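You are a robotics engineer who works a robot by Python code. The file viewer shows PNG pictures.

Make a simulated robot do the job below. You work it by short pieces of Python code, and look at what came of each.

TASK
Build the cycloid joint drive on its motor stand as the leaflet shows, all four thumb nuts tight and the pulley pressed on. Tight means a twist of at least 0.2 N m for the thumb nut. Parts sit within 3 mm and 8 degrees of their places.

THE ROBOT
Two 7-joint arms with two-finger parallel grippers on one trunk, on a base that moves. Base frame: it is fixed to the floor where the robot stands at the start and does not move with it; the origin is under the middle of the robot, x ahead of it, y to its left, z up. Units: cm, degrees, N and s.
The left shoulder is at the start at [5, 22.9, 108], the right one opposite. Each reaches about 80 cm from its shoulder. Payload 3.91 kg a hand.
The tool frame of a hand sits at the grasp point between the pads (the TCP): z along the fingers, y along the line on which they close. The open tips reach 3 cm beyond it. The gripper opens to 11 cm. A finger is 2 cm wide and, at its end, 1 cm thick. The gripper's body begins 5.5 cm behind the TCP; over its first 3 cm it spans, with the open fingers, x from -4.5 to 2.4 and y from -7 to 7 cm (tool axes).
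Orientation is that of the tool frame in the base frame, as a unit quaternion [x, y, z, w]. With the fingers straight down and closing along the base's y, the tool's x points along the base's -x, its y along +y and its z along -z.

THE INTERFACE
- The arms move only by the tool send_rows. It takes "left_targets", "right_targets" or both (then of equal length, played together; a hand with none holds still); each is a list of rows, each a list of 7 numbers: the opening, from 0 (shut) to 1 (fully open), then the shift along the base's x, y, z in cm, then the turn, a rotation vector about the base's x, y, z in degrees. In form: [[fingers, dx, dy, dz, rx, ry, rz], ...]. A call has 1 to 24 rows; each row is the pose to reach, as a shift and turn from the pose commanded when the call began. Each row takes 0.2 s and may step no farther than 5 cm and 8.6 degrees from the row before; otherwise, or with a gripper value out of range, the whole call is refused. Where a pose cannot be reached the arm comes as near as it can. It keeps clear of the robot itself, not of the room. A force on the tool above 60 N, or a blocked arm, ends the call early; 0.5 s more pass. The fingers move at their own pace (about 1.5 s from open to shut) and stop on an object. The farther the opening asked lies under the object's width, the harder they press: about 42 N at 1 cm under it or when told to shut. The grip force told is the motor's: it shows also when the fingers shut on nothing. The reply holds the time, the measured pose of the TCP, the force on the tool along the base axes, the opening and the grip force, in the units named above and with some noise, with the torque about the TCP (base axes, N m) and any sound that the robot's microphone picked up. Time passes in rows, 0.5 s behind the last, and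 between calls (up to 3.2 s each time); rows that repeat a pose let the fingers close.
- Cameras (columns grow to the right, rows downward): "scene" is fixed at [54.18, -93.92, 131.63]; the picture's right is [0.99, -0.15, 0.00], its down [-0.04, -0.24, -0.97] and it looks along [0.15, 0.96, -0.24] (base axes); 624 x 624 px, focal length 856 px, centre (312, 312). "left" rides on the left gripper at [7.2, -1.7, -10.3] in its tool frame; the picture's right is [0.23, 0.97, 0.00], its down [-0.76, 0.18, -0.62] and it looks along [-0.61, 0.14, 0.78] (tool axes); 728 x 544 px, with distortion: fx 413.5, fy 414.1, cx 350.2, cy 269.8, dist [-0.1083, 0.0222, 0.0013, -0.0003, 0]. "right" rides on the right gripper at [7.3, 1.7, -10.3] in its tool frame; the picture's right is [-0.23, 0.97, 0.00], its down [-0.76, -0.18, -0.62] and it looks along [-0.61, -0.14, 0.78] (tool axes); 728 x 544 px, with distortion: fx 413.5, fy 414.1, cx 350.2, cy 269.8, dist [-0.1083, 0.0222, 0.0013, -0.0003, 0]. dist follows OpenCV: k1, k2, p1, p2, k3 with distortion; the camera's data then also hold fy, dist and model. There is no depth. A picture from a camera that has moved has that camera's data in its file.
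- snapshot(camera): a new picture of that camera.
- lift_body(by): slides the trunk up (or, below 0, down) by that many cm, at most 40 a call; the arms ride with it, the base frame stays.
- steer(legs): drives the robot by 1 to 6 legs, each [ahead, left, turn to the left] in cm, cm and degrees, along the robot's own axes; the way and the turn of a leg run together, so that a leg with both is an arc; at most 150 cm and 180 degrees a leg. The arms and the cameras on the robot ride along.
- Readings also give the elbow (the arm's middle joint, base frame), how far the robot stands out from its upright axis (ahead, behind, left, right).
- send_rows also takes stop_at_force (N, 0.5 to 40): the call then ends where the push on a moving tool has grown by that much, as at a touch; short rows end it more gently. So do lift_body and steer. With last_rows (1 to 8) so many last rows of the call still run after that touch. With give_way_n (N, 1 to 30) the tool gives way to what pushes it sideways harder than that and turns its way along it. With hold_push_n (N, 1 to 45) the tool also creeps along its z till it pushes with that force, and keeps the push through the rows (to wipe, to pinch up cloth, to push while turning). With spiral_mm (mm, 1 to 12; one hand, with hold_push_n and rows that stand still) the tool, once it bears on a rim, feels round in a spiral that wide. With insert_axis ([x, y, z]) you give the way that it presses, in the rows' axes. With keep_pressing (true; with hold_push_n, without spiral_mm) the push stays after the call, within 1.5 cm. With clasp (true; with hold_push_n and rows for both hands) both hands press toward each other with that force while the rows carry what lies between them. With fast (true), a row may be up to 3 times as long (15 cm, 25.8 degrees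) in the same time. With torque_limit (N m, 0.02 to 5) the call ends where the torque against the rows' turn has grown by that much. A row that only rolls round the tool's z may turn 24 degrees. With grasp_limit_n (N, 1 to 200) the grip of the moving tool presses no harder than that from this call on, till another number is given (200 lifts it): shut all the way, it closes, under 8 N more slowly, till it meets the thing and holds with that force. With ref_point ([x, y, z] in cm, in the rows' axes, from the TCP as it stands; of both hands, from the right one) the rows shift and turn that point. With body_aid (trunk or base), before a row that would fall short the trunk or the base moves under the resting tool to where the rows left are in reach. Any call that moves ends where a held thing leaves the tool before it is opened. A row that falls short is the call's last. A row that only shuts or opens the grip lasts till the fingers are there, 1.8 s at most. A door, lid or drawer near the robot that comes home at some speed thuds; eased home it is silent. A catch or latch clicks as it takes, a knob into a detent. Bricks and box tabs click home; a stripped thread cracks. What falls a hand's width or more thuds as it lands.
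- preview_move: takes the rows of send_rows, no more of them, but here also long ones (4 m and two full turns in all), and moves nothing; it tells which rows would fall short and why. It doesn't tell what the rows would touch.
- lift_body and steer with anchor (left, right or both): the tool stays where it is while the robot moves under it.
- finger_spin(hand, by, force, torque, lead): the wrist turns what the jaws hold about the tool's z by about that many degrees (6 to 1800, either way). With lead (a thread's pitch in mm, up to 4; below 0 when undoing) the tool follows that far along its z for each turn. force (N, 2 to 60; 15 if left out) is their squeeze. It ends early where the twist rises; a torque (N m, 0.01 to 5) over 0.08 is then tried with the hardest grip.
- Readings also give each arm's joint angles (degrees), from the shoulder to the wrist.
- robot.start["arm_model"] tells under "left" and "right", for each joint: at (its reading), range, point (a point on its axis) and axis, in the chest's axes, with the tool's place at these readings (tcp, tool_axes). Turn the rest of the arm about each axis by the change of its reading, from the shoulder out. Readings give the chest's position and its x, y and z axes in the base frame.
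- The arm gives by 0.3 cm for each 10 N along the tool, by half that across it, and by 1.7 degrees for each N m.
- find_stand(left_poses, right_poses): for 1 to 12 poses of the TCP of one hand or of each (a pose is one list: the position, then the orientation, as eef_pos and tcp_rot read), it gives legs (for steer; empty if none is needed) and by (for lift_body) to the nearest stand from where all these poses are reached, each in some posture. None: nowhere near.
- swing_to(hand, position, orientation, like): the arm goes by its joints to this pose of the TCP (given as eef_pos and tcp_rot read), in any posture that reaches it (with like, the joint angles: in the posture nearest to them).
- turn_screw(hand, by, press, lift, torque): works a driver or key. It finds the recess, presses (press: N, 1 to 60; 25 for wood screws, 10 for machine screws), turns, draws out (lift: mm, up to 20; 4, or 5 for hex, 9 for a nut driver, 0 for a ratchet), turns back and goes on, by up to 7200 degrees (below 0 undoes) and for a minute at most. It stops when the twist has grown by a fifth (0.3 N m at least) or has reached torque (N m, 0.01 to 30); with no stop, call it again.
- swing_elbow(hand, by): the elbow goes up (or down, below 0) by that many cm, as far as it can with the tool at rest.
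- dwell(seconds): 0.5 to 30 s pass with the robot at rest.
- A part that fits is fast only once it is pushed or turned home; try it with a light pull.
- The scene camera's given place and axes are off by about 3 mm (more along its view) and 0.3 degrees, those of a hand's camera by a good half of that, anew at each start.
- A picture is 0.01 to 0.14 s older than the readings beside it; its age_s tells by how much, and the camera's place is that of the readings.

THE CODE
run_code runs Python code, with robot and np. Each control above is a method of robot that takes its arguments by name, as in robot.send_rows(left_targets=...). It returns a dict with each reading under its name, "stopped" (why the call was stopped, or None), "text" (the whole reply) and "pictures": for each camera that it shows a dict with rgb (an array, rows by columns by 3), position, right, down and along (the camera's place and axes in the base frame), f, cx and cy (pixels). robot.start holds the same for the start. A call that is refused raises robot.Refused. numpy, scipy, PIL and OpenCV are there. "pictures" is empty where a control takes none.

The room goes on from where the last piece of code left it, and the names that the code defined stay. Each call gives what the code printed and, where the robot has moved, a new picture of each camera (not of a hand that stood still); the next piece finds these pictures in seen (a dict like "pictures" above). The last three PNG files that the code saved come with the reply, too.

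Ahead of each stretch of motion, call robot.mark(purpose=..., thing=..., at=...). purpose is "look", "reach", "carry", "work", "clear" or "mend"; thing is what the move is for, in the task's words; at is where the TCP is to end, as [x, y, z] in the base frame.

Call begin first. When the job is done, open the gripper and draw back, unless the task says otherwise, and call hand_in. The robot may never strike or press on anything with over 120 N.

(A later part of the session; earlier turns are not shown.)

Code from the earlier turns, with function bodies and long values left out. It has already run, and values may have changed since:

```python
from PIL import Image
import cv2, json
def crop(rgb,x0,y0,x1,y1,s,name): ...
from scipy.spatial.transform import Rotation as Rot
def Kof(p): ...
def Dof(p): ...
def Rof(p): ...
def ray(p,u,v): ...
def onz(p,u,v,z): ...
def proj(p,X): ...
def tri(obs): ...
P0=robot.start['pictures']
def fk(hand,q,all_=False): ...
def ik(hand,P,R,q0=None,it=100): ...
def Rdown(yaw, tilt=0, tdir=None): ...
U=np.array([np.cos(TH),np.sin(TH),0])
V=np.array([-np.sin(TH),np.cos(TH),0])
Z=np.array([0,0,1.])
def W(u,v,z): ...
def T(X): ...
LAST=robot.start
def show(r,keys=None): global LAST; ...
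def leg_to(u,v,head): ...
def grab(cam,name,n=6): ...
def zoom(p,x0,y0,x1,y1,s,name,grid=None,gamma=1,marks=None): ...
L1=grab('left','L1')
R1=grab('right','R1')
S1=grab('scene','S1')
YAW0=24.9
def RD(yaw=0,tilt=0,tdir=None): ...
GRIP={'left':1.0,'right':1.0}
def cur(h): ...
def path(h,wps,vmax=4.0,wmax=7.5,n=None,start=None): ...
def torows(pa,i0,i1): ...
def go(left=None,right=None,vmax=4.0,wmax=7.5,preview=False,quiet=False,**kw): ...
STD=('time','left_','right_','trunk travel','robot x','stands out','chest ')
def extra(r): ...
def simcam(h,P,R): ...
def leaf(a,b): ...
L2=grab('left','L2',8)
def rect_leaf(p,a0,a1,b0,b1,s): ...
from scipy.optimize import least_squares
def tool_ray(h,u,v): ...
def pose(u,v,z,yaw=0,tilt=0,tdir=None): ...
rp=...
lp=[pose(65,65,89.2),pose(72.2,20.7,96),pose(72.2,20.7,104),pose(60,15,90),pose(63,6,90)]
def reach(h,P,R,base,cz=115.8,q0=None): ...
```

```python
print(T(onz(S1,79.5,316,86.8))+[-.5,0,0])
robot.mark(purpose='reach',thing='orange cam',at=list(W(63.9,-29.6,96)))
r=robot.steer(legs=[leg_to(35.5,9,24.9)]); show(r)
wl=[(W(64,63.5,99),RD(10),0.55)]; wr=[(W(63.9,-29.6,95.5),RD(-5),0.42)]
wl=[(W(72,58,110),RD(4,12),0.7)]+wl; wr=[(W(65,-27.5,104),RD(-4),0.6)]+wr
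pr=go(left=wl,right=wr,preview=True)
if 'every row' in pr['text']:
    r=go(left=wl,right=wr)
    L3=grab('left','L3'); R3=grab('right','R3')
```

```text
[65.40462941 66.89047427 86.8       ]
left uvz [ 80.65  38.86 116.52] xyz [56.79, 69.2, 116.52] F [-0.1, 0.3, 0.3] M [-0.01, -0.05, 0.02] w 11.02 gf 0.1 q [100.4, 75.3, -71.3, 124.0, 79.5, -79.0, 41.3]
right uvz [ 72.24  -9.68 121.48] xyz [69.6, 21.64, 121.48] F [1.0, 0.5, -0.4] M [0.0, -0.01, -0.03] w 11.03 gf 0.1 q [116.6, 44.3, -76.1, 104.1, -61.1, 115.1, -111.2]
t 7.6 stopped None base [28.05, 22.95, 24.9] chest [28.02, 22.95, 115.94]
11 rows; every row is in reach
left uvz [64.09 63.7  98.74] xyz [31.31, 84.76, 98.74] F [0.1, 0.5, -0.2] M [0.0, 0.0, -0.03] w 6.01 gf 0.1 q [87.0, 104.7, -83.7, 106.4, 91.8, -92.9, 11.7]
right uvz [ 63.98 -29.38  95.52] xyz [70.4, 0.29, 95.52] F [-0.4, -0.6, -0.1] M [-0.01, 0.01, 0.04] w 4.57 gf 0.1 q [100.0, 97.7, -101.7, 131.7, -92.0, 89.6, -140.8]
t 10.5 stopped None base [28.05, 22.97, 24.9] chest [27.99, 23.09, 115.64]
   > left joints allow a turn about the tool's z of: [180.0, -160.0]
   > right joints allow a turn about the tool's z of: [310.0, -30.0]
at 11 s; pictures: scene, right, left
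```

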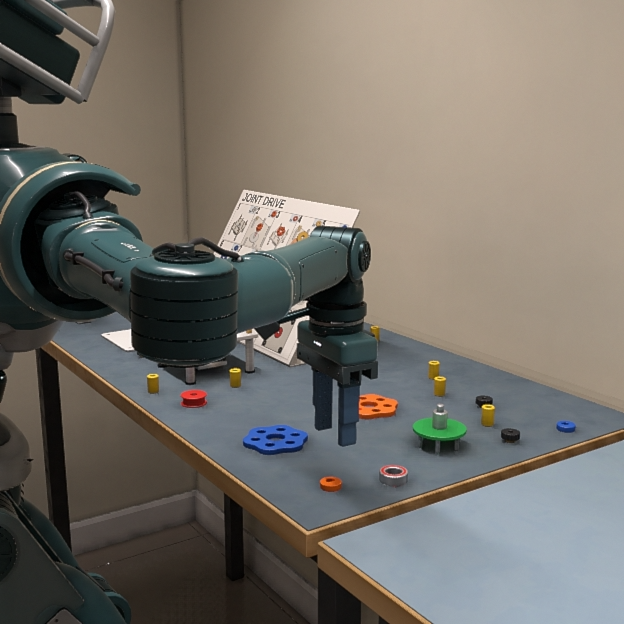

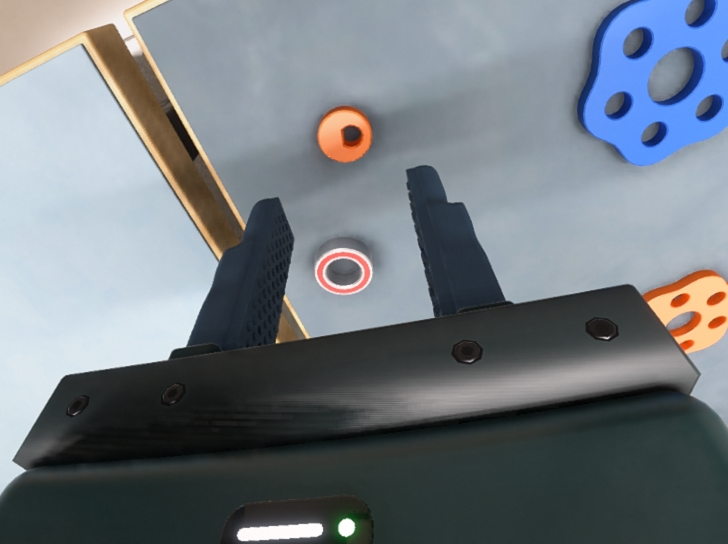

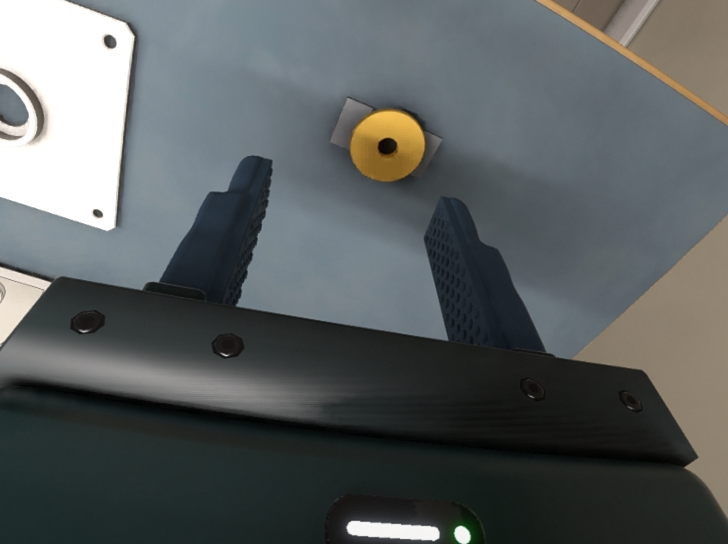

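```python
from scipy.ndimage import map_coordinates, gaussian_filter
def Wv(A): A=np.asarray(A,float); return A[...,0:1]*U+A[...,1:2]*V+A[...,2:3]*Z
def pj(p,A): return proj(p,Wv(np.atleast_2d(A)))
def hit(p,x,y,z): return T(onz(p,x,y,z))
def ortho(p,cu,cv,z,half,s,name=None,marks=None,gamma=1):
    # view from above, +u up, +v to the left
    g=np.arange(-half,half,1/s)+.5/s; B,A=np.meshgrid(g,g)
    X=np.stack([cu-A,cv-B,np.full_like(A,z)],-1)
    uv=pj(p,X.reshape(-1,3)).reshape(*A.shape,2).astype(np.float32)
    im=cv2.remap(p['rgb'],uv[...,0],uv[...,1],cv2.INTER_CUBIC)
    if gamma!=1: im=(255*(im/255.)**gamma).astype(np.uint8)
    if marks is not None:
        for m in np.atleast_2d(marks): cv2.circle(im,(int((cv-m[1]+half)*s),int((cu-m[0]+half)*s)),1,(0,255,0),-1)
    if name: Image.fromarray(im).save(name)
    return im
def circ(c,r,a=None,n=60):
    a=np.linspace(0,2*np.pi,n,endpoint=False) if a is None else np.radians(a)
    return np.stack([c[0]+r*np.cos(a),c[1]+r*np.sin(a),np.full(len(a),float(c[2]))],-1)
def edges(p,pts,nrm,rng=3.,wt=None,sign=0):
    img=p['f32']; t=np.arange(-rng-1,rng+1.01,.25)
    xy=pts[:,None,:]+t[None,:,None]*nrm[:,None,:]
    pr=np.stack([map_coordinates(img[...,c],[xy[...,1],xy[...,0]],order=3 if False else 1,mode='nearest') for c in range(3)],-1)
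    d=(pr[:,8:]-pr[:,:-8])*.5+(pr[:,6:-2]-pr[:,2:-6])*.5; tt=t[4:-4]
    g=np.linalg.norm(d,axis=-1) if wt is None else (d@np.array(wt,float))*(sign or 1)
    if wt is not None and sign==0: g=np.abs(g)
    k=np.clip(g.argmax(1),1,len(tt)-2); i=np.arange(len(pts))
    a,b,c=g[i,k-1],g[i,k],g[i,k+1]; off=np.clip(.5*(a-c)/np.minimum(a-2*b+c,-1e-6),-1,1)
    return pts+(tt[k]+off*.25)[:,None]*nrm,b
def curve_edges(p,X,X2,rng=3.,**kw):
    a=pj(p,X); b=pj(p,X2); tg=b-a; tg/=np.linalg.norm(tg,axis=1)[:,None]; n=np.c_[tg[:,1],-tg[:,0]]
    e,s=edges(p,a,n,rng,**kw); return e,s,n
def backz(p,e,z):
    xy=cv2.undistortPointsIter(e.reshape(-1,1,2).astype(float),Kof(p),Dof(p),None,None,(3,50,1e-9)).reshape(-1,2)
    d=np.c_[xy,np.ones(len(xy))]@Rof(p).T; o=np.array(p['position']); X=o+d*((z-o[2])/d[:,2])[:,None]
    return np.c_[X@U,X@V,X[:,2]]
def fitcirc(p,c,r,ang=None,rng=4.,fixr=False,minst=8,**kw):
    c=np.array(c,float); ang=np.arange(0,360,5.) if ang is None else np.array(ang,float)
    for it in range(4):
        e,s,n=curve_edges(p,circ(c,r,ang),circ(c,r,ang+.5),rng if it<2 else 1.5,**kw); ok=s>minst
        X=backz(p,e[ok],c[2])
        f=lambda x:np.hypot(X[:,0]-x[0],X[:,1]-x[1])-(r if fixr else x[2])
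        so=least_squares(f,[c[0],c[1],r],loss='cauchy',f_scale=.012); c[:2]=so.x[:2]
        if not fixr: r=so.x[2]
    return dict(c=c.round(3),r=round(r,3),mad=round(float(np.median(np.abs(so.fun))),4),n=int(ok.sum()),e=e[ok])
def pf(nm,f): print(nm,{k:v for k,v in f.items() if k!='e'})
c=hit(R3,345,135,86.8); f=fitcirc(R3,c,1.2); pf('ocam',f)
f1=fitcirc(R1,hit(R1,204.3,15.8,86.8),1.2,rng=2); pf('ocam R1',f1)
cw=hit(L3,387,146,87); fw=fitcirc(L3,cw,2.0,rng=6); pf('washer',fw)
Image.fromarray(np.hstack([ortho(R3,*f['c'],1.8,200),ortho(R3,*hit(R3,344,272,87.2),1.8,200)])).save('a.png')
Image.fromarray(np.hstack([ortho(L3,*fw['c'],4,100),zoom(P0['scene'],60,297,100,337,20,None)])).save('b.png')
```

```text
ocam {'c': array([ 63.687, -29.501,  86.8  ]), 'r': np.float64(1.276), 'mad': 0.0064, 'n': 72}
ocam R1 {'c': array([ 63.705, -29.506,  86.8  ]), 'r': np.float64(1.261), 'mad': 0.0082, 'n': 72}
washer {'c': array([64.506, 65.959, 87.   ]), 'r': np.float64(2.056), 'mad': 0.0079, 'n': 72}
at 11 s; pictures: a.png, b.png
```

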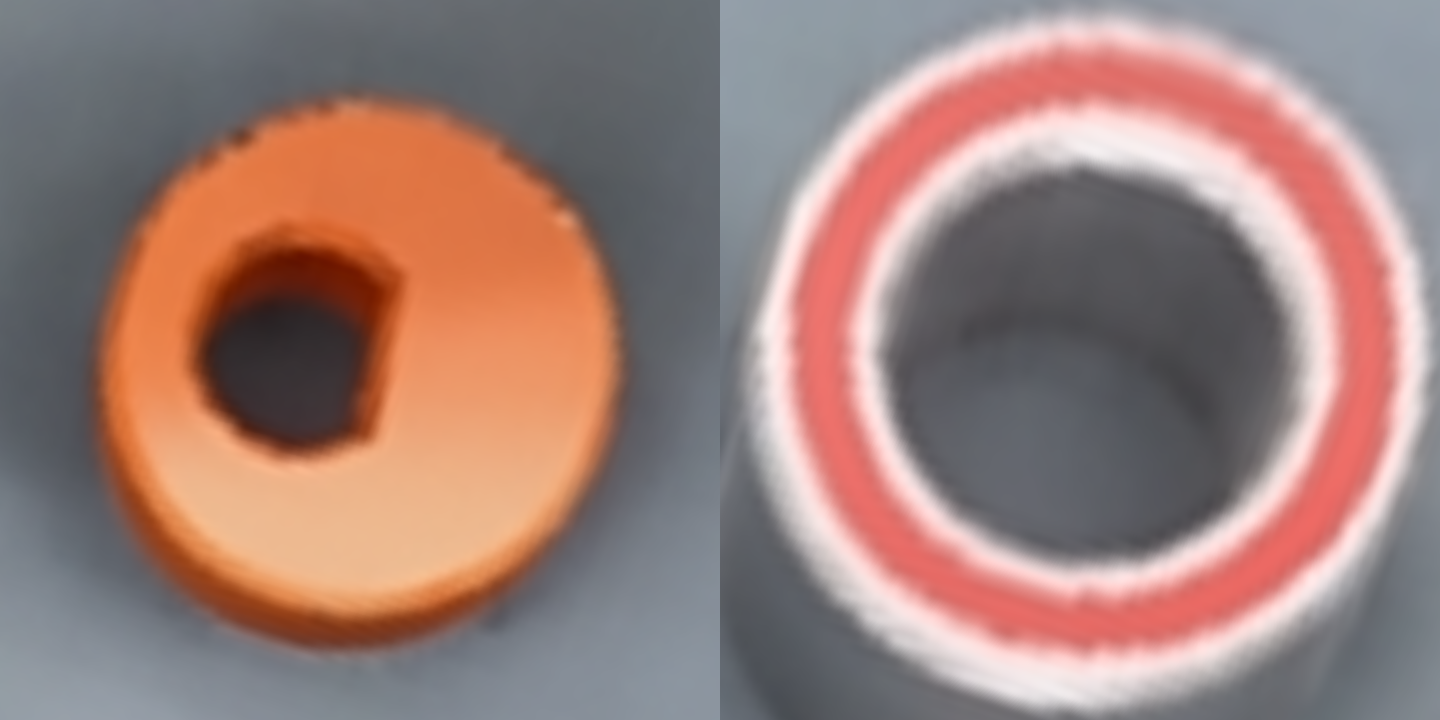

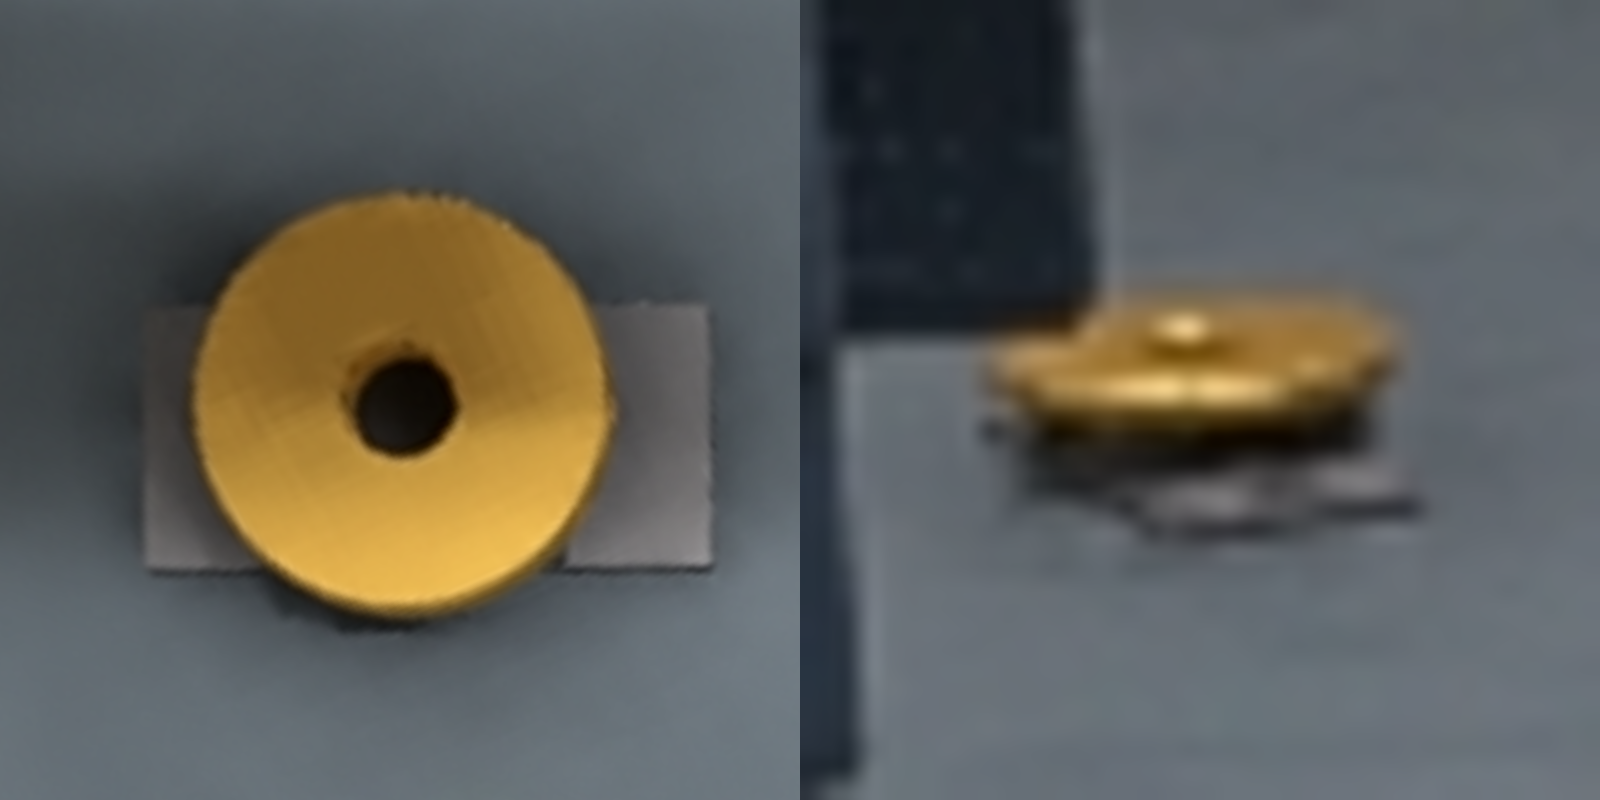

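```python
def fitline(p,A,B,n=25,rng=3.,**kw):
    A=np.array(A,float);B=np.array(B,float)
    for it in range(3):
        X=A+np.linspace(0,1,n)[:,None]*(B-A); e,s,_=curve_edges(p,X,X+(B-A)*.01,rng if it==0 else 1.5,**kw); Y=backz(p,e,A[2])
        d=(B-A)[:2]; L=np.linalg.norm(d); d/=L; nn=np.array([-d[1],d[0]]); t=(Y[:,:2]-A[:2])@d; o=(Y[:,:2]-A[:2])@nn
        so=least_squares(lambda x:x[0]+x[1]*t/L-o,[0,0],loss='cauchy',f_scale=.01)
        A[:2]+=nn*so.x[0]; B[:2]+=nn*(so.x[0]+so.x[1])
    return dict(A=A.round(3),B=B.round(3),ang=round(float(np.degrees(np.arctan2(B[1]-A[1],B[0]-A[0]))),2),mad=round(float(np.median(np.abs(so.fun))),4),e=e)
def o2w(c,half,s,x,y): return np.array([c[0]+half-y/s,c[1]+half-x/s,c[2]])
c=f['c']; fl=fitline(R3,o2w(c,1.8,200,377,425),o2w(c,1.8,200,403,285),rng=1.5); pf('flat',fl)
fh=fitcirc(R3,o2w(c,1.8,200,298,345),.58,ang=np.arange(-30,200,6),rng=1.5,wt=[0,1,0]); pf('hole',fh)
robot.mark(purpose='reach',thing='orange cam',at=list(W(63.69,-29.5,89.1)))
r=go(right=[(W(63.69,-29.5,91.5),RD(-10),0.38),(W(63.69,-29.5,89.7),RD(-10),0.38)])
r=robot.send_rows(right_targets=[[.38,0,0,-.15*i,0,0,0] for i in range(1,8)],stop_at_force=2.5); show(r,['right']); extra(r)
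R4=grab('right','R4')
```

```text
flat {'A': array([ 63.361, -29.59 ,  86.8  ]), 'B': array([ 64.064, -29.706,  86.8  ]), 'ang': -9.33, 'mad': 0.0061}
hole {'c': array([ 63.731, -29.193,  86.8  ]), 'r': np.float64(0.53), 'mad': 0.0074, 'n': 39}
right uvz [ 63.8  -29.71  89.66] xyz [70.38, -0.08, 89.66] F [0.5, -0.1, -0.5] M [0.03, 0.02, 0.01] w 4.17 gf 0.0 q [92.6, 96.7, -107.8, 130.6, -100.3, 78.8, -134.6]
t 11.6 stopped None base [28.05, 22.97, 24.9] chest [27.99, 23.09, 115.64]
   > right joints allow a turn about the tool's z of: [300.0, -30.0]
right uvz [ 63.67 -29.69  89.03] xyz [70.25, -0.12, 89.03] F [0.3, 0.8, 0.5] M [0.01, 0.03, 0.02] w 4.17 gf 0.0 q [91.6, 96.4, -108.4, 130.2, -101.3, 77.4, -134.6]
t 13.4 stopped stopped in row 7 (right hand): the force on the tool changed by as much as was asked; the commanded pose now lies on the row's line, as far along as the tool got base [28.05, 22.97, 24.9] chest [27.99, 23.09, 115.64]
   > right joints allow a turn about the tool's z of: [300.0, -30.0]
   > stopped in row 7 (right hand): the force on the tool changed by as much as was asked; the commanded pose now lies on the row's line, as far along as the tool got
at 13 s; pictures: scene, right
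```

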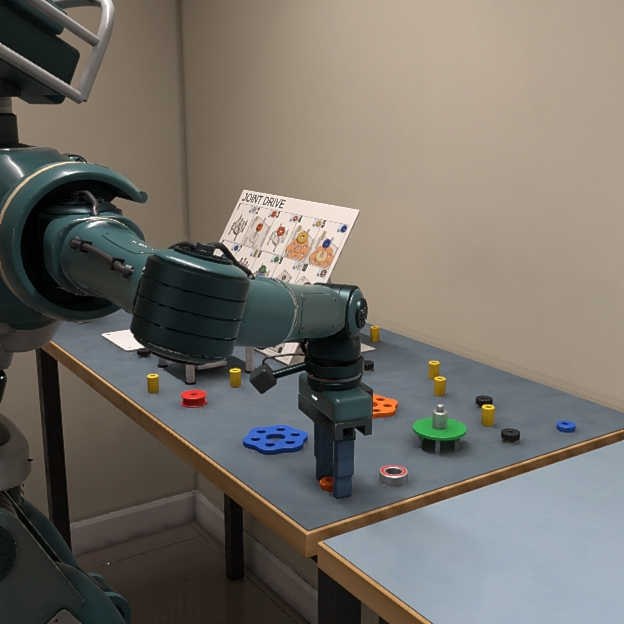

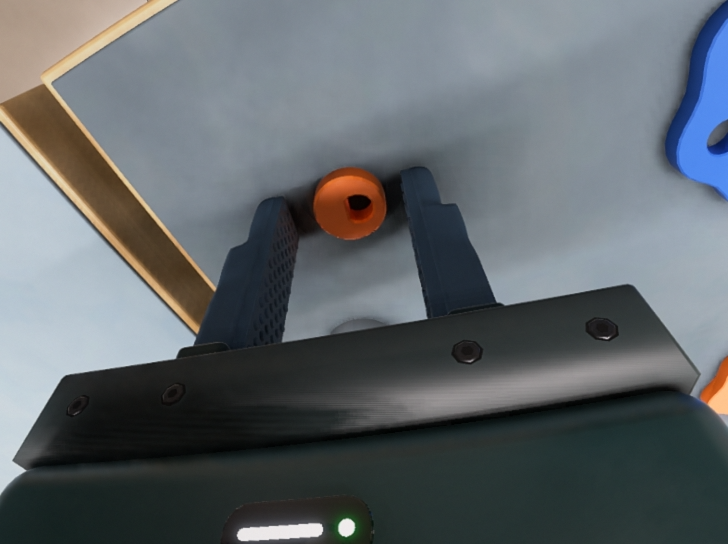

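```python
# nominal hand-eye, mirror-symmetric
Rl=np.array([[.2272,-.7617,-.6067],[.9738,.1778,.1412],[.0003,-.6229,.7822]]); u_,_,vt=np.linalg.svd(Rl); Rl=u_@vt
Rr=np.diag([1,-1,1])@Rl@np.diag([-1,1,1])
HE={'left':(np.array([7.25,-1.72,-10.3]),Rl),'right':(np.array([7.27,1.72,-10.3]),Rr)}
def toolview(p,h=None):
    # the same picture with the tool frame as 'table axes': u = -x_tool, v = y_tool, z = -z_tool (TCP at 0)
    h=h or p['cam']; q=simcam(h,np.zeros(3),RD(0)); q['rgb']=p['rgb']; q['f32']=p['f32']; q['cam']=h; return q
t4=toolview(R4)
for z in (-2.1,-2.2,-2.3):
    f=fitcirc(t4,hit(t4,350,206,z),1.25,ang=np.arange(-100,100,4)); pf(z,f)
fb=fitcirc(t4,[f['c'][0],f['c'][1],-2.9],1.3,ang=np.arange(130,230,4),fixr=True); pf('bottom',fb)
Image.fromarray(np.hstack([ortho(t4,0,0,-2.2,3.5,110,gamma=.6),ortho(t4,0,0,-3.0,3.5,110,gamma=.5,marks=[[a,b] for a in(-1,0,1) for b in(-2.085,2.085,-3.085,3.085)])])).save('a.png')
print(Rot.from_matrix(cur('right')[1]@RD(-10).T).as_rotvec()*57.3)
```

```text
-2.1 {'c': array([-0.261,  0.064, -2.1  ]), 'r': np.float64(1.256), 'mad': 0.0044, 'n': 50}
-2.2 {'c': array([-0.204,  0.05 , -2.2  ]), 'r': np.float64(1.266), 'mad': 0.0044, 'n': 50}
-2.3 {'c': array([-0.148,  0.037, -2.3  ]), 'r': np.float64(1.276), 'mad': 0.0044, 'n': 50}
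bottom {'c': array([-0.155,  0.044, -2.9  ]), 'r': 1.3, 'mad': 0.0041, 'n': 25}
[-0.11360716 -0.01485582 -0.1952556 ]
at 13 s; pictures: a.png
```

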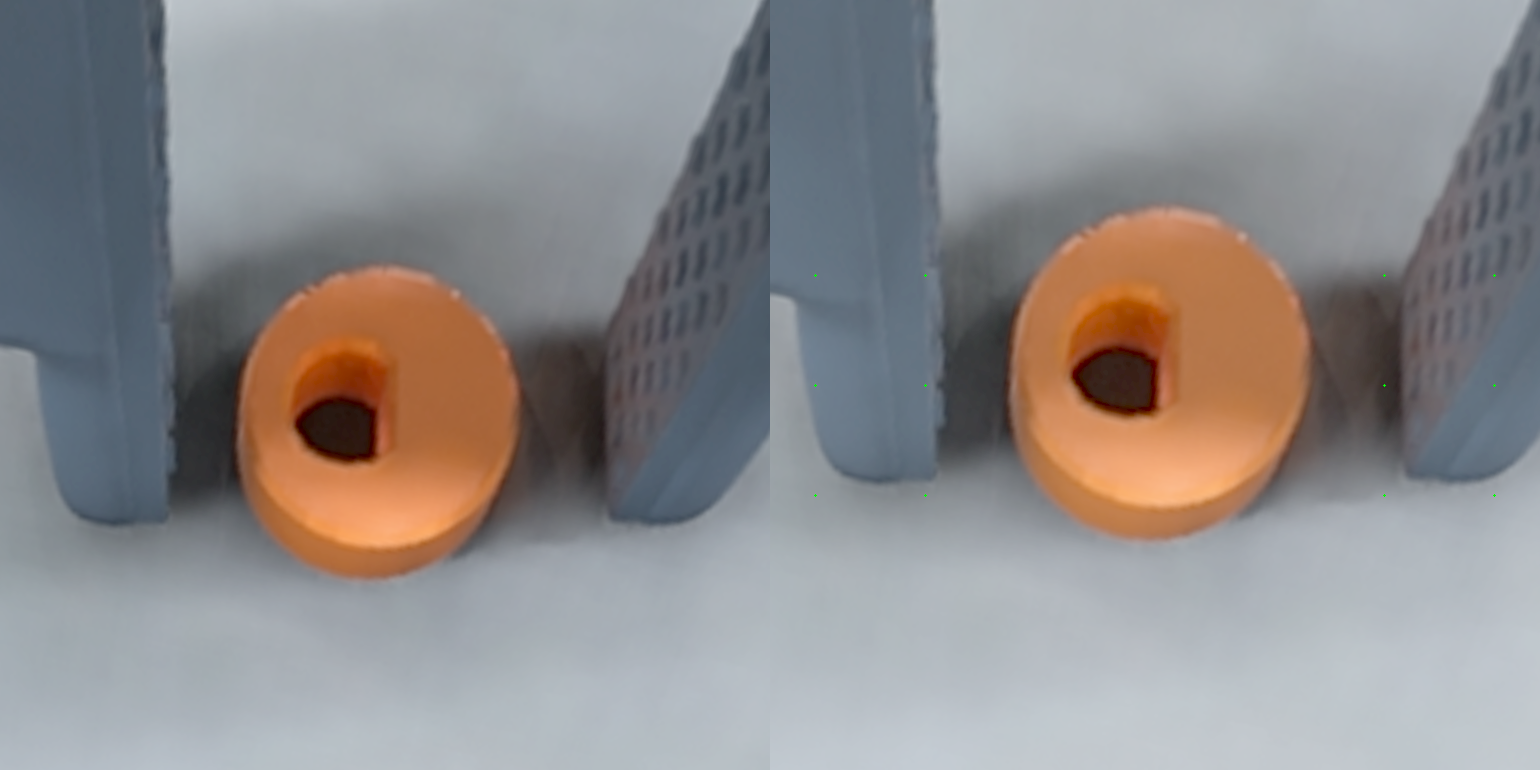

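```python
CMD={}; CV={}
def meas(h): return np.array(LAST[h+'_eef_pos'],float),Rot.from_quat(LAST[h+'_tcp_rot']).as_matrix()
def reset_cmd(h): CMD[h]=meas(h); CV[h]=1.0
def fuse(h):
    P,R=meas(h); k=CV[h]/(CV[h]+1.0); Pc,Rc=CMD[h]
    CMD[h]=(Pc+k*(P-Pc),(Rot.from_rotvec(k*Rot.from_matrix(R@Rc.T).as_rotvec())*Rot.from_matrix(Rc)).as_matrix()); CV[h]*=(1-k)
def cur(h): return CMD[h]
def send(left=None,right=None,contact=False,quiet=False,**kw):
    hs={h:[[float(x) for x in row] for row in w] for h,w in (('left',left),('right',right)) if w is not None}
    r=robot.send_rows(**{h+'_targets':w for h,w in hs.items()},**kw); show(r,[] if quiet else list(hs))
    special=any(k in kw for k in('hold_push_n','give_way_n','body_aid','ref_point'))
    for h in('left','right'):
        if h in hs:
            row=hs[h][-1]; GRIP[h]=row[0]
            if r['stopped'] or special: reset_cmd(h); continue
            P,R=CMD[h]; CMD[h]=(P+row[1:4],Rot.from_rotvec(np.radians(row[4:7])).as_matrix()@R); CV[h]+=0.05+0.01*np.linalg.norm(row[1:4])
        if not contact: fuse(h)
    if not quiet: extra(r)
    return r
def extra(r):
    for l in r['text'].split('\n'):
        if not l.startswith(STD) and 'joints allow' not in l and l!=r['stopped']: print('   >',l)
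def go(left=None,right=None,vmax=4.0,wmax=7.5,preview=False,check=True,**kw):
    hs={h:w for h,w in (('left',left),('right',right)) if w is not None}
    pas={h:path(h,w,vmax,wmax) for h,w in hs.items()}
    N=max(len(p)-1 for p in pas.values())
    for h in hs:
        if len(pas[h])-1<N: pas[h]=path(h,hs[h],vmax,wmax,n=N)
    N=max(len(p)-1 for p in pas.values())
    for h in hs: pas[h]+= [pas[h][-1]]*(N+1-len(pas[h]))
    if preview or check:
        idx=sorted(set(np.round(np.linspace(1,N,min(N,24))).astype(int)))
        r=robot.preview_move(**{h+'_targets':[torows(pas[h],0,N)[i-1] for i in idx] for h in hs})
        if preview: print(N,'rows;',r['text']); return r
        if 'every row is in reach' not in r['text']: raise RuntimeError(r['text'])
    k=int(np.ceil(N/24)); cuts=np.round(np.linspace(0,N,k+1)).astype(int)
    for a,b in zip(cuts[:-1],cuts[1:]):
        r=send(**{h:torows(pas[h],a,b) for h in hs},quiet=(b!=N),**kw)
        if r['stopped']: break
    return r
def drive(u,v,head=0,**kw):
    r=robot.steer(legs=[leg_to(u,v,head+YAW0)],**kw); show(r); extra(r); reset_cmd('left'); reset_cmd('right'); return r
def tv2w(h,d):
    # a shift given in the tool view's axes -> base axes
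    return CMD[h][1]@np.array([-d[0],d[1],-d[2]],float)
def yaw_of(h):
    x=-CMD[h][1][:,0]; return np.degrees(np.arctan2(x@V,x@U))
reset_cmd('left'); reset_cmd('right')
d=tv2w('right',[-.12,.19,.07])
robot.mark(purpose='reach',thing='orange cam',at=list(CMD['right'][0]+d))
r=send(right=[[.33,*d,0,0,0],[0,*d,0,0,0]],grasp_limit_n=30)
R5=grab('right','R5')
t5=toolview(R5); f=fitcirc(t5,hit(t5,345,205,-2.27),1.25,ang=np.r_[-60:60:4,130:230:4]); pf('cam',f)
ortho(t5,0,0,-2.27,2.5,160,'a.png',gamma=.7)
```

```text
right uvz [ 63.51 -29.39  89.02] xyz [69.98, 0.08, 89.02] F [-0.2, -0.3, 0.1] M [0.03, 0.01, 0.02] w 2.48 gf 24.8 q [91.6, 96.4, -108.2, 130.7, -101.3, 77.6, -134.2]
t 14.7 stopped None base [28.05, 22.97, 24.9] chest [28.0, 23.09, 115.64]
cam {'c': array([-0.225, -0.123, -2.27 ]), 'r': np.float64(1.408), 'mad': 0.0114, 'n': 55}
at 15 s; pictures: scene, right, a.png
```

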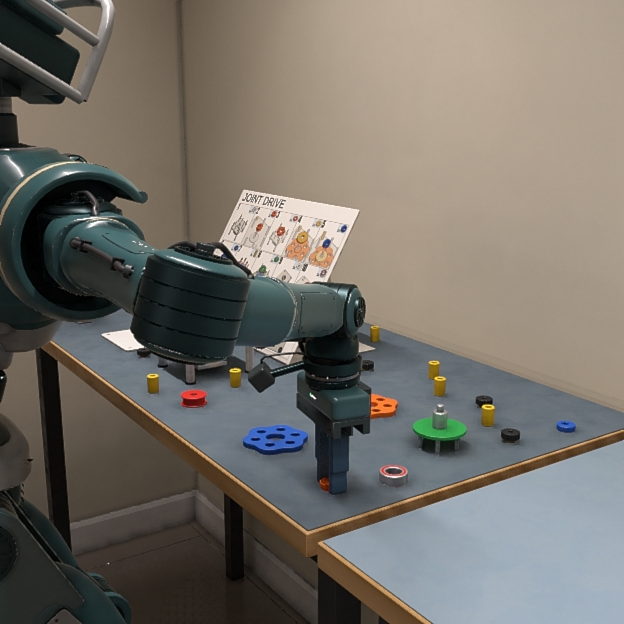

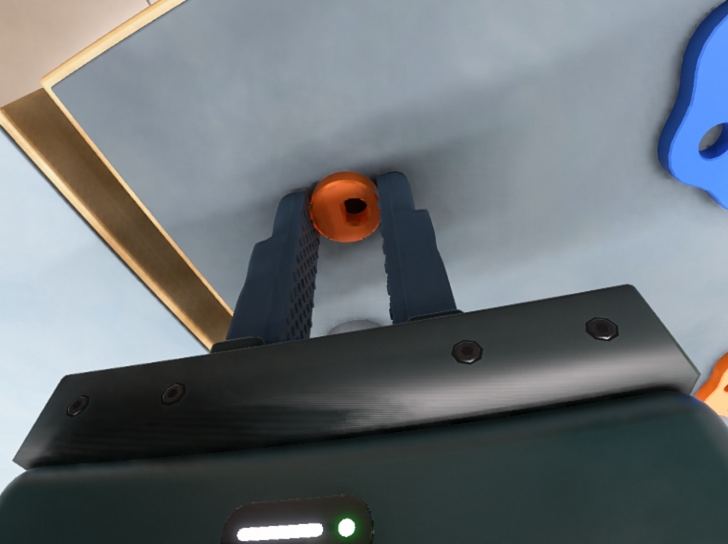

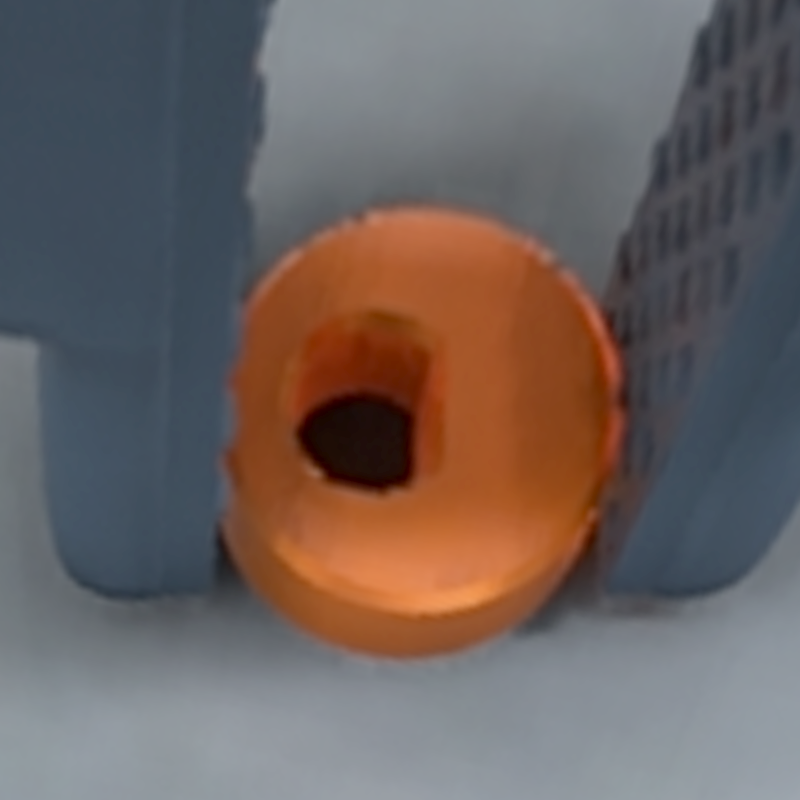

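```python
zp=lambda L:[(X/5+220-.5,Y/5-.5) for X,Y in L]
pinsL1=zp([(205,541),(306,843),(584,962),(858,843),(953,546),(755,266),(398,266)])
studL1=zp([(120,947),(860,1098),(1122,342),(204,108)])
for q in studL1: print('stud',hit(L1,*q,97.25).round(2))
sc_=np.mean([hit(L1,*q,97.25) for q in studL1],0); print(sc_)
for z in (95,95.3,95.6,96):
    Pn=np.array([hit(L1,*q,z) for q in pinsL1]); c=Pn.mean(0); print(z,c.round(2),np.hypot(*(Pn-c)[:,:2].T).round(2),np.degrees(np.arctan2((Pn-c)[:,1],(Pn-c)[:,0])).round(1), 'shaft',hit(L1,*zp([(582,614)])[0],z).round(2))
for z in (92.6,93,93.3): print('boss',hit(L1,*zp([(586,560)])[0],z).round(2))
zoom(S1,150,290,265,390,10,'a.png',10)
# heights from the scene camera
def scene_z(p,x,y,u,v):
    o,d=ray(p,x,y); o=T(o); d=T(d); t=((np.array([u,v])-o[:2])@d[:2])/(d[:2]@d[:2]); return (o+d*t).round(2)
```

```text
stud [77.27 15.38 97.25]
stud [77.21 26.44 97.25]
stud [66.14 26.4  97.25]
stud [66.19 15.27 97.25]
[71.70324208 20.87261386 97.25      ]
95 [71.96 20.9  95.  ] [5.31 5.33 5.32 5.28 5.3  5.31 5.28] [ -89.9  -38.1   13.2   64.8  116.2  167.4 -141.2] shaft [71.8 20.9 95. ]
95.3 [71.86 20.89 95.3 ] [5.25 5.27 5.27 5.22 5.25 5.26 5.23] [ -89.9  -38.1   13.2   64.8  116.2  167.4 -141.2] shaft [71.69 20.89 95.3 ]
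95.6 [71.76 20.88 95.6 ] [5.2  5.22 5.21 5.17 5.19 5.2  5.17] [ -89.9  -38.1   13.2   64.8  116.2  167.4 -141.2] shaft [71.59 20.87 95.6 ]
96 [71.62 20.86 96.  ] [5.12 5.15 5.14 5.1  5.12 5.13 5.1 ] [ -89.9  -38.1   13.2   64.8  116.2  167.4 -141.2] shaft [71.46 20.85 96.  ]
boss [71.78 20.89 92.6 ]
boss [71.66 20.87 93.  ]
boss [71.56 20.86 93.3 ]
at 15 s; pictures: a.png
```

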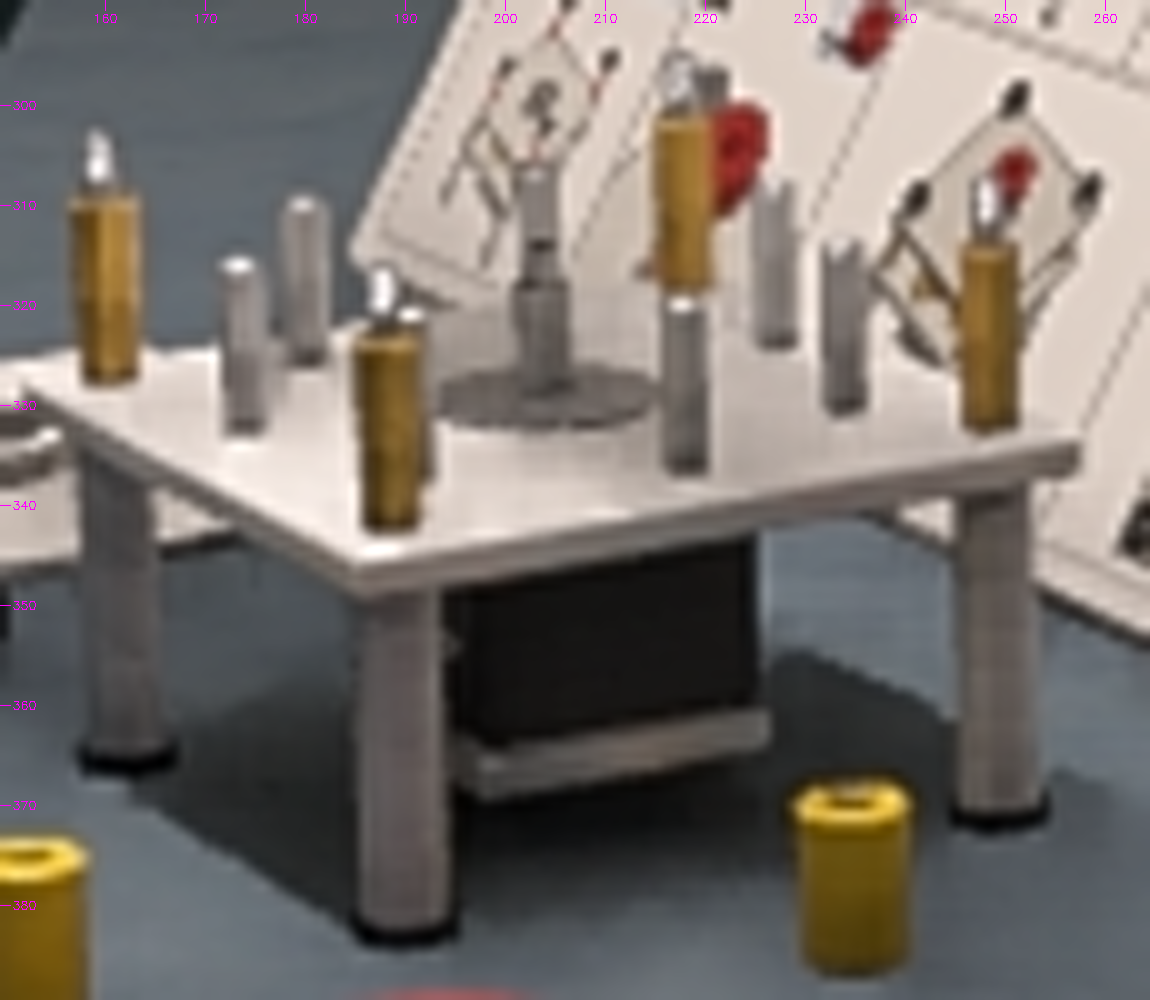

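```python
SC=np.array([71.7,20.87])
robot.mark(purpose='carry',thing='orange cam',at=list(W(SC[0],SC[1]-.3,96)))
p0=T(CMD['right'][0])
r=go(right=[(W(p0[0]+.3,p0[1]+.5,93),RD(-10)),(W(68,-12,101),RD(-6)),(W(71.3,8,102.5),RD(-2)),(W(SC[0],SC[1]-.3,101.4),RD(0))])
R6=grab('right','R6',8)
t6=toolview(R6)
zoom(R6,190,20,520,330,4,'a.png',20)
```

```text
right uvz [ 71.74  20.65 101.4 ] xyz [56.38, 48.94, 101.4] F [0.5, 0.5, 0.3] M [0.01, 0.01, 0.0] w 2.48 gf 25.5 q [100.3, -4.3, -92.3, 87.6, -79.9, 87.1, -88.4]
t 18.3 stopped None base [28.05, 22.97, 24.9] chest [28.05, 23.2, 115.81]
at 18 s; pictures: scene, right, a.png
```

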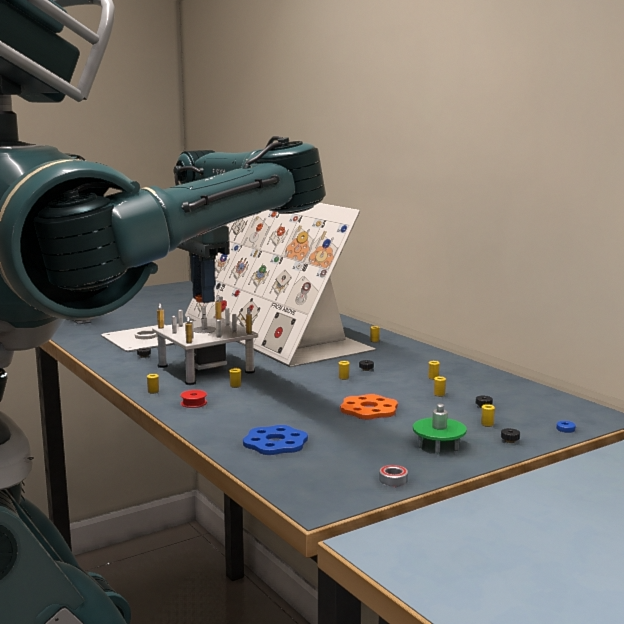

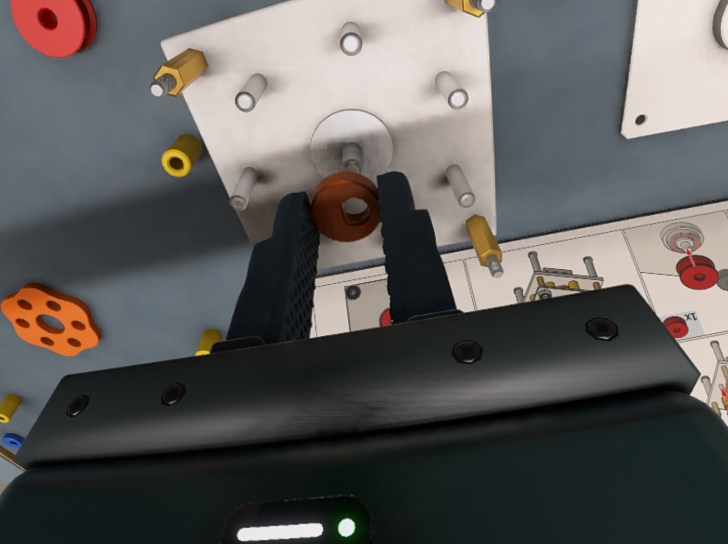

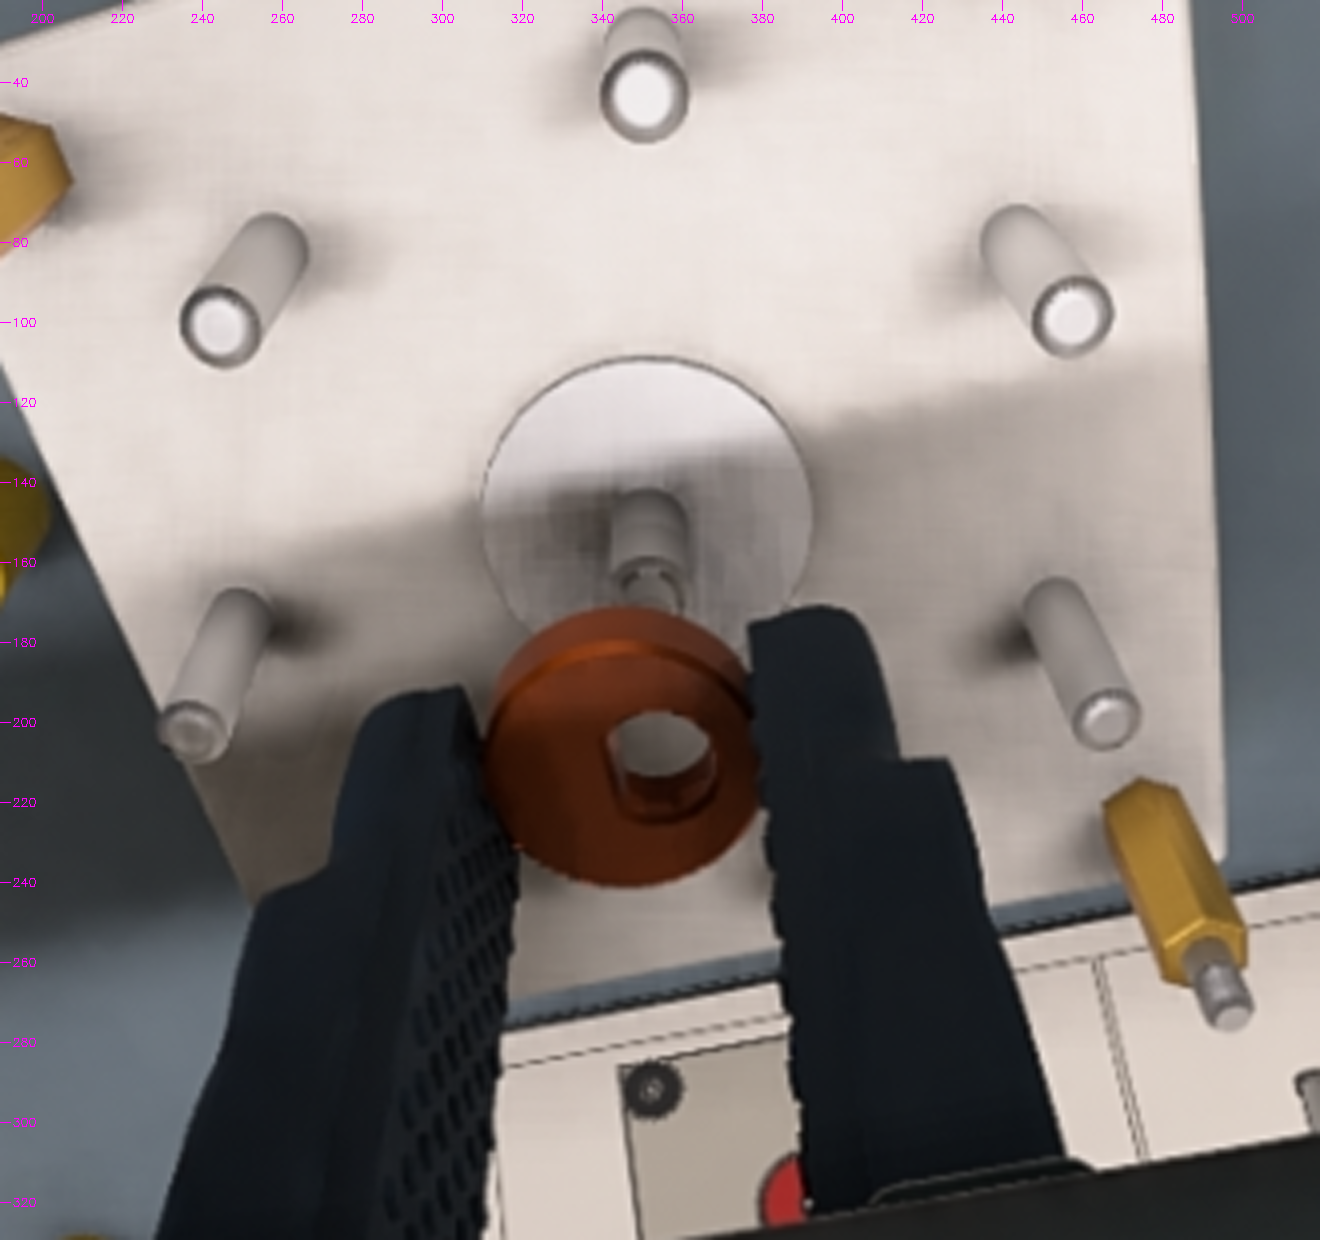

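```python
def topc(p,X,r,rng=2.5,ang=None):
    f=fitcirc(p,X,r,ang=np.arange(0,360,10.) if ang is None else ang,rng=rng,wt=[1/3]*3,sign=-1*SG,minst=4); return f
SG=1
PA=-90+np.arange(7)*360/7
def clickfit(p,xy,z,r):
    X=hit(p,*xy,z); f=topc(p,X,r); return pj(p,f['c'])[0],f
z4=lambda L:[(X/4+190-.5,Y/4+20-.5) for X,Y in L]
pinsR6={0:(193,735),3:(1107,715),4:(1073,314),5:(644,96),6:(220,327)}
for SG in (1,-1):
  for k,q in pinsR6.items():
    xy,f=clickfit(R6,z4([q])[0],95.7,.26); print(SG,k,xy.round(2),np.round(z4([q])[0],2),f['c'],f['r'],f['mad'],f['n'])
Image.fromarray(np.hstack([zoom(R6,330,135,375,180,16,None),zoom(R6,140,65,185,110,16,None)])).save('a.png')
Image.fromarray(np.hstack([ortho(t6,0,0,-2.27,1.8,200,gamma=.5),ortho(R6,SC[0],SC[1],92.85,1.2,300)])).save('b.png')
```

```text
1 0 [239.38 204.34] [237.75 203.25] [72.108 15.71  95.7  ] 0.173 0.0079 30
1 3 [466.19 199.6 ] [466.25 198.25] [74.17  25.507 95.7  ] 0.395 0.0038 36
1 4 [457.68  98.89] [457.75  98.  ] [69.699 25.489 95.7  ] 0.392 0.0032 36
1 5 [350.74  43.85] [350.5  43.5] [66.932 21.965 95.7  ] 0.393 0.0016 36
1 6 [244.7  101.47] [244.5  101.25] [67.954 17.596 95.7  ] 0.392 0.0023 36
-1 0 [237.71 204.06] [237.75 203.25] [72.077 15.643 95.7  ] 0.338 0.0086 35
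-1 3 [466.45 199.69] [466.25 198.25] [74.177 25.518 95.7  ] 0.269 0.0067 36
-1 4 [457.6   98.59] [457.75  98.  ] [69.687 25.487 95.7  ] 0.271 0.0062 36
-1 5 [350.37  43.26] [350.5  43.5] [66.91  21.957 95.7  ] 0.264 0.0031 36
-1 6 [244.24 101.18] [244.5  101.25] [67.939 17.583 95.7  ] 0.264 0.0058 36
at 18 s; pictures: a.png, b.png
```

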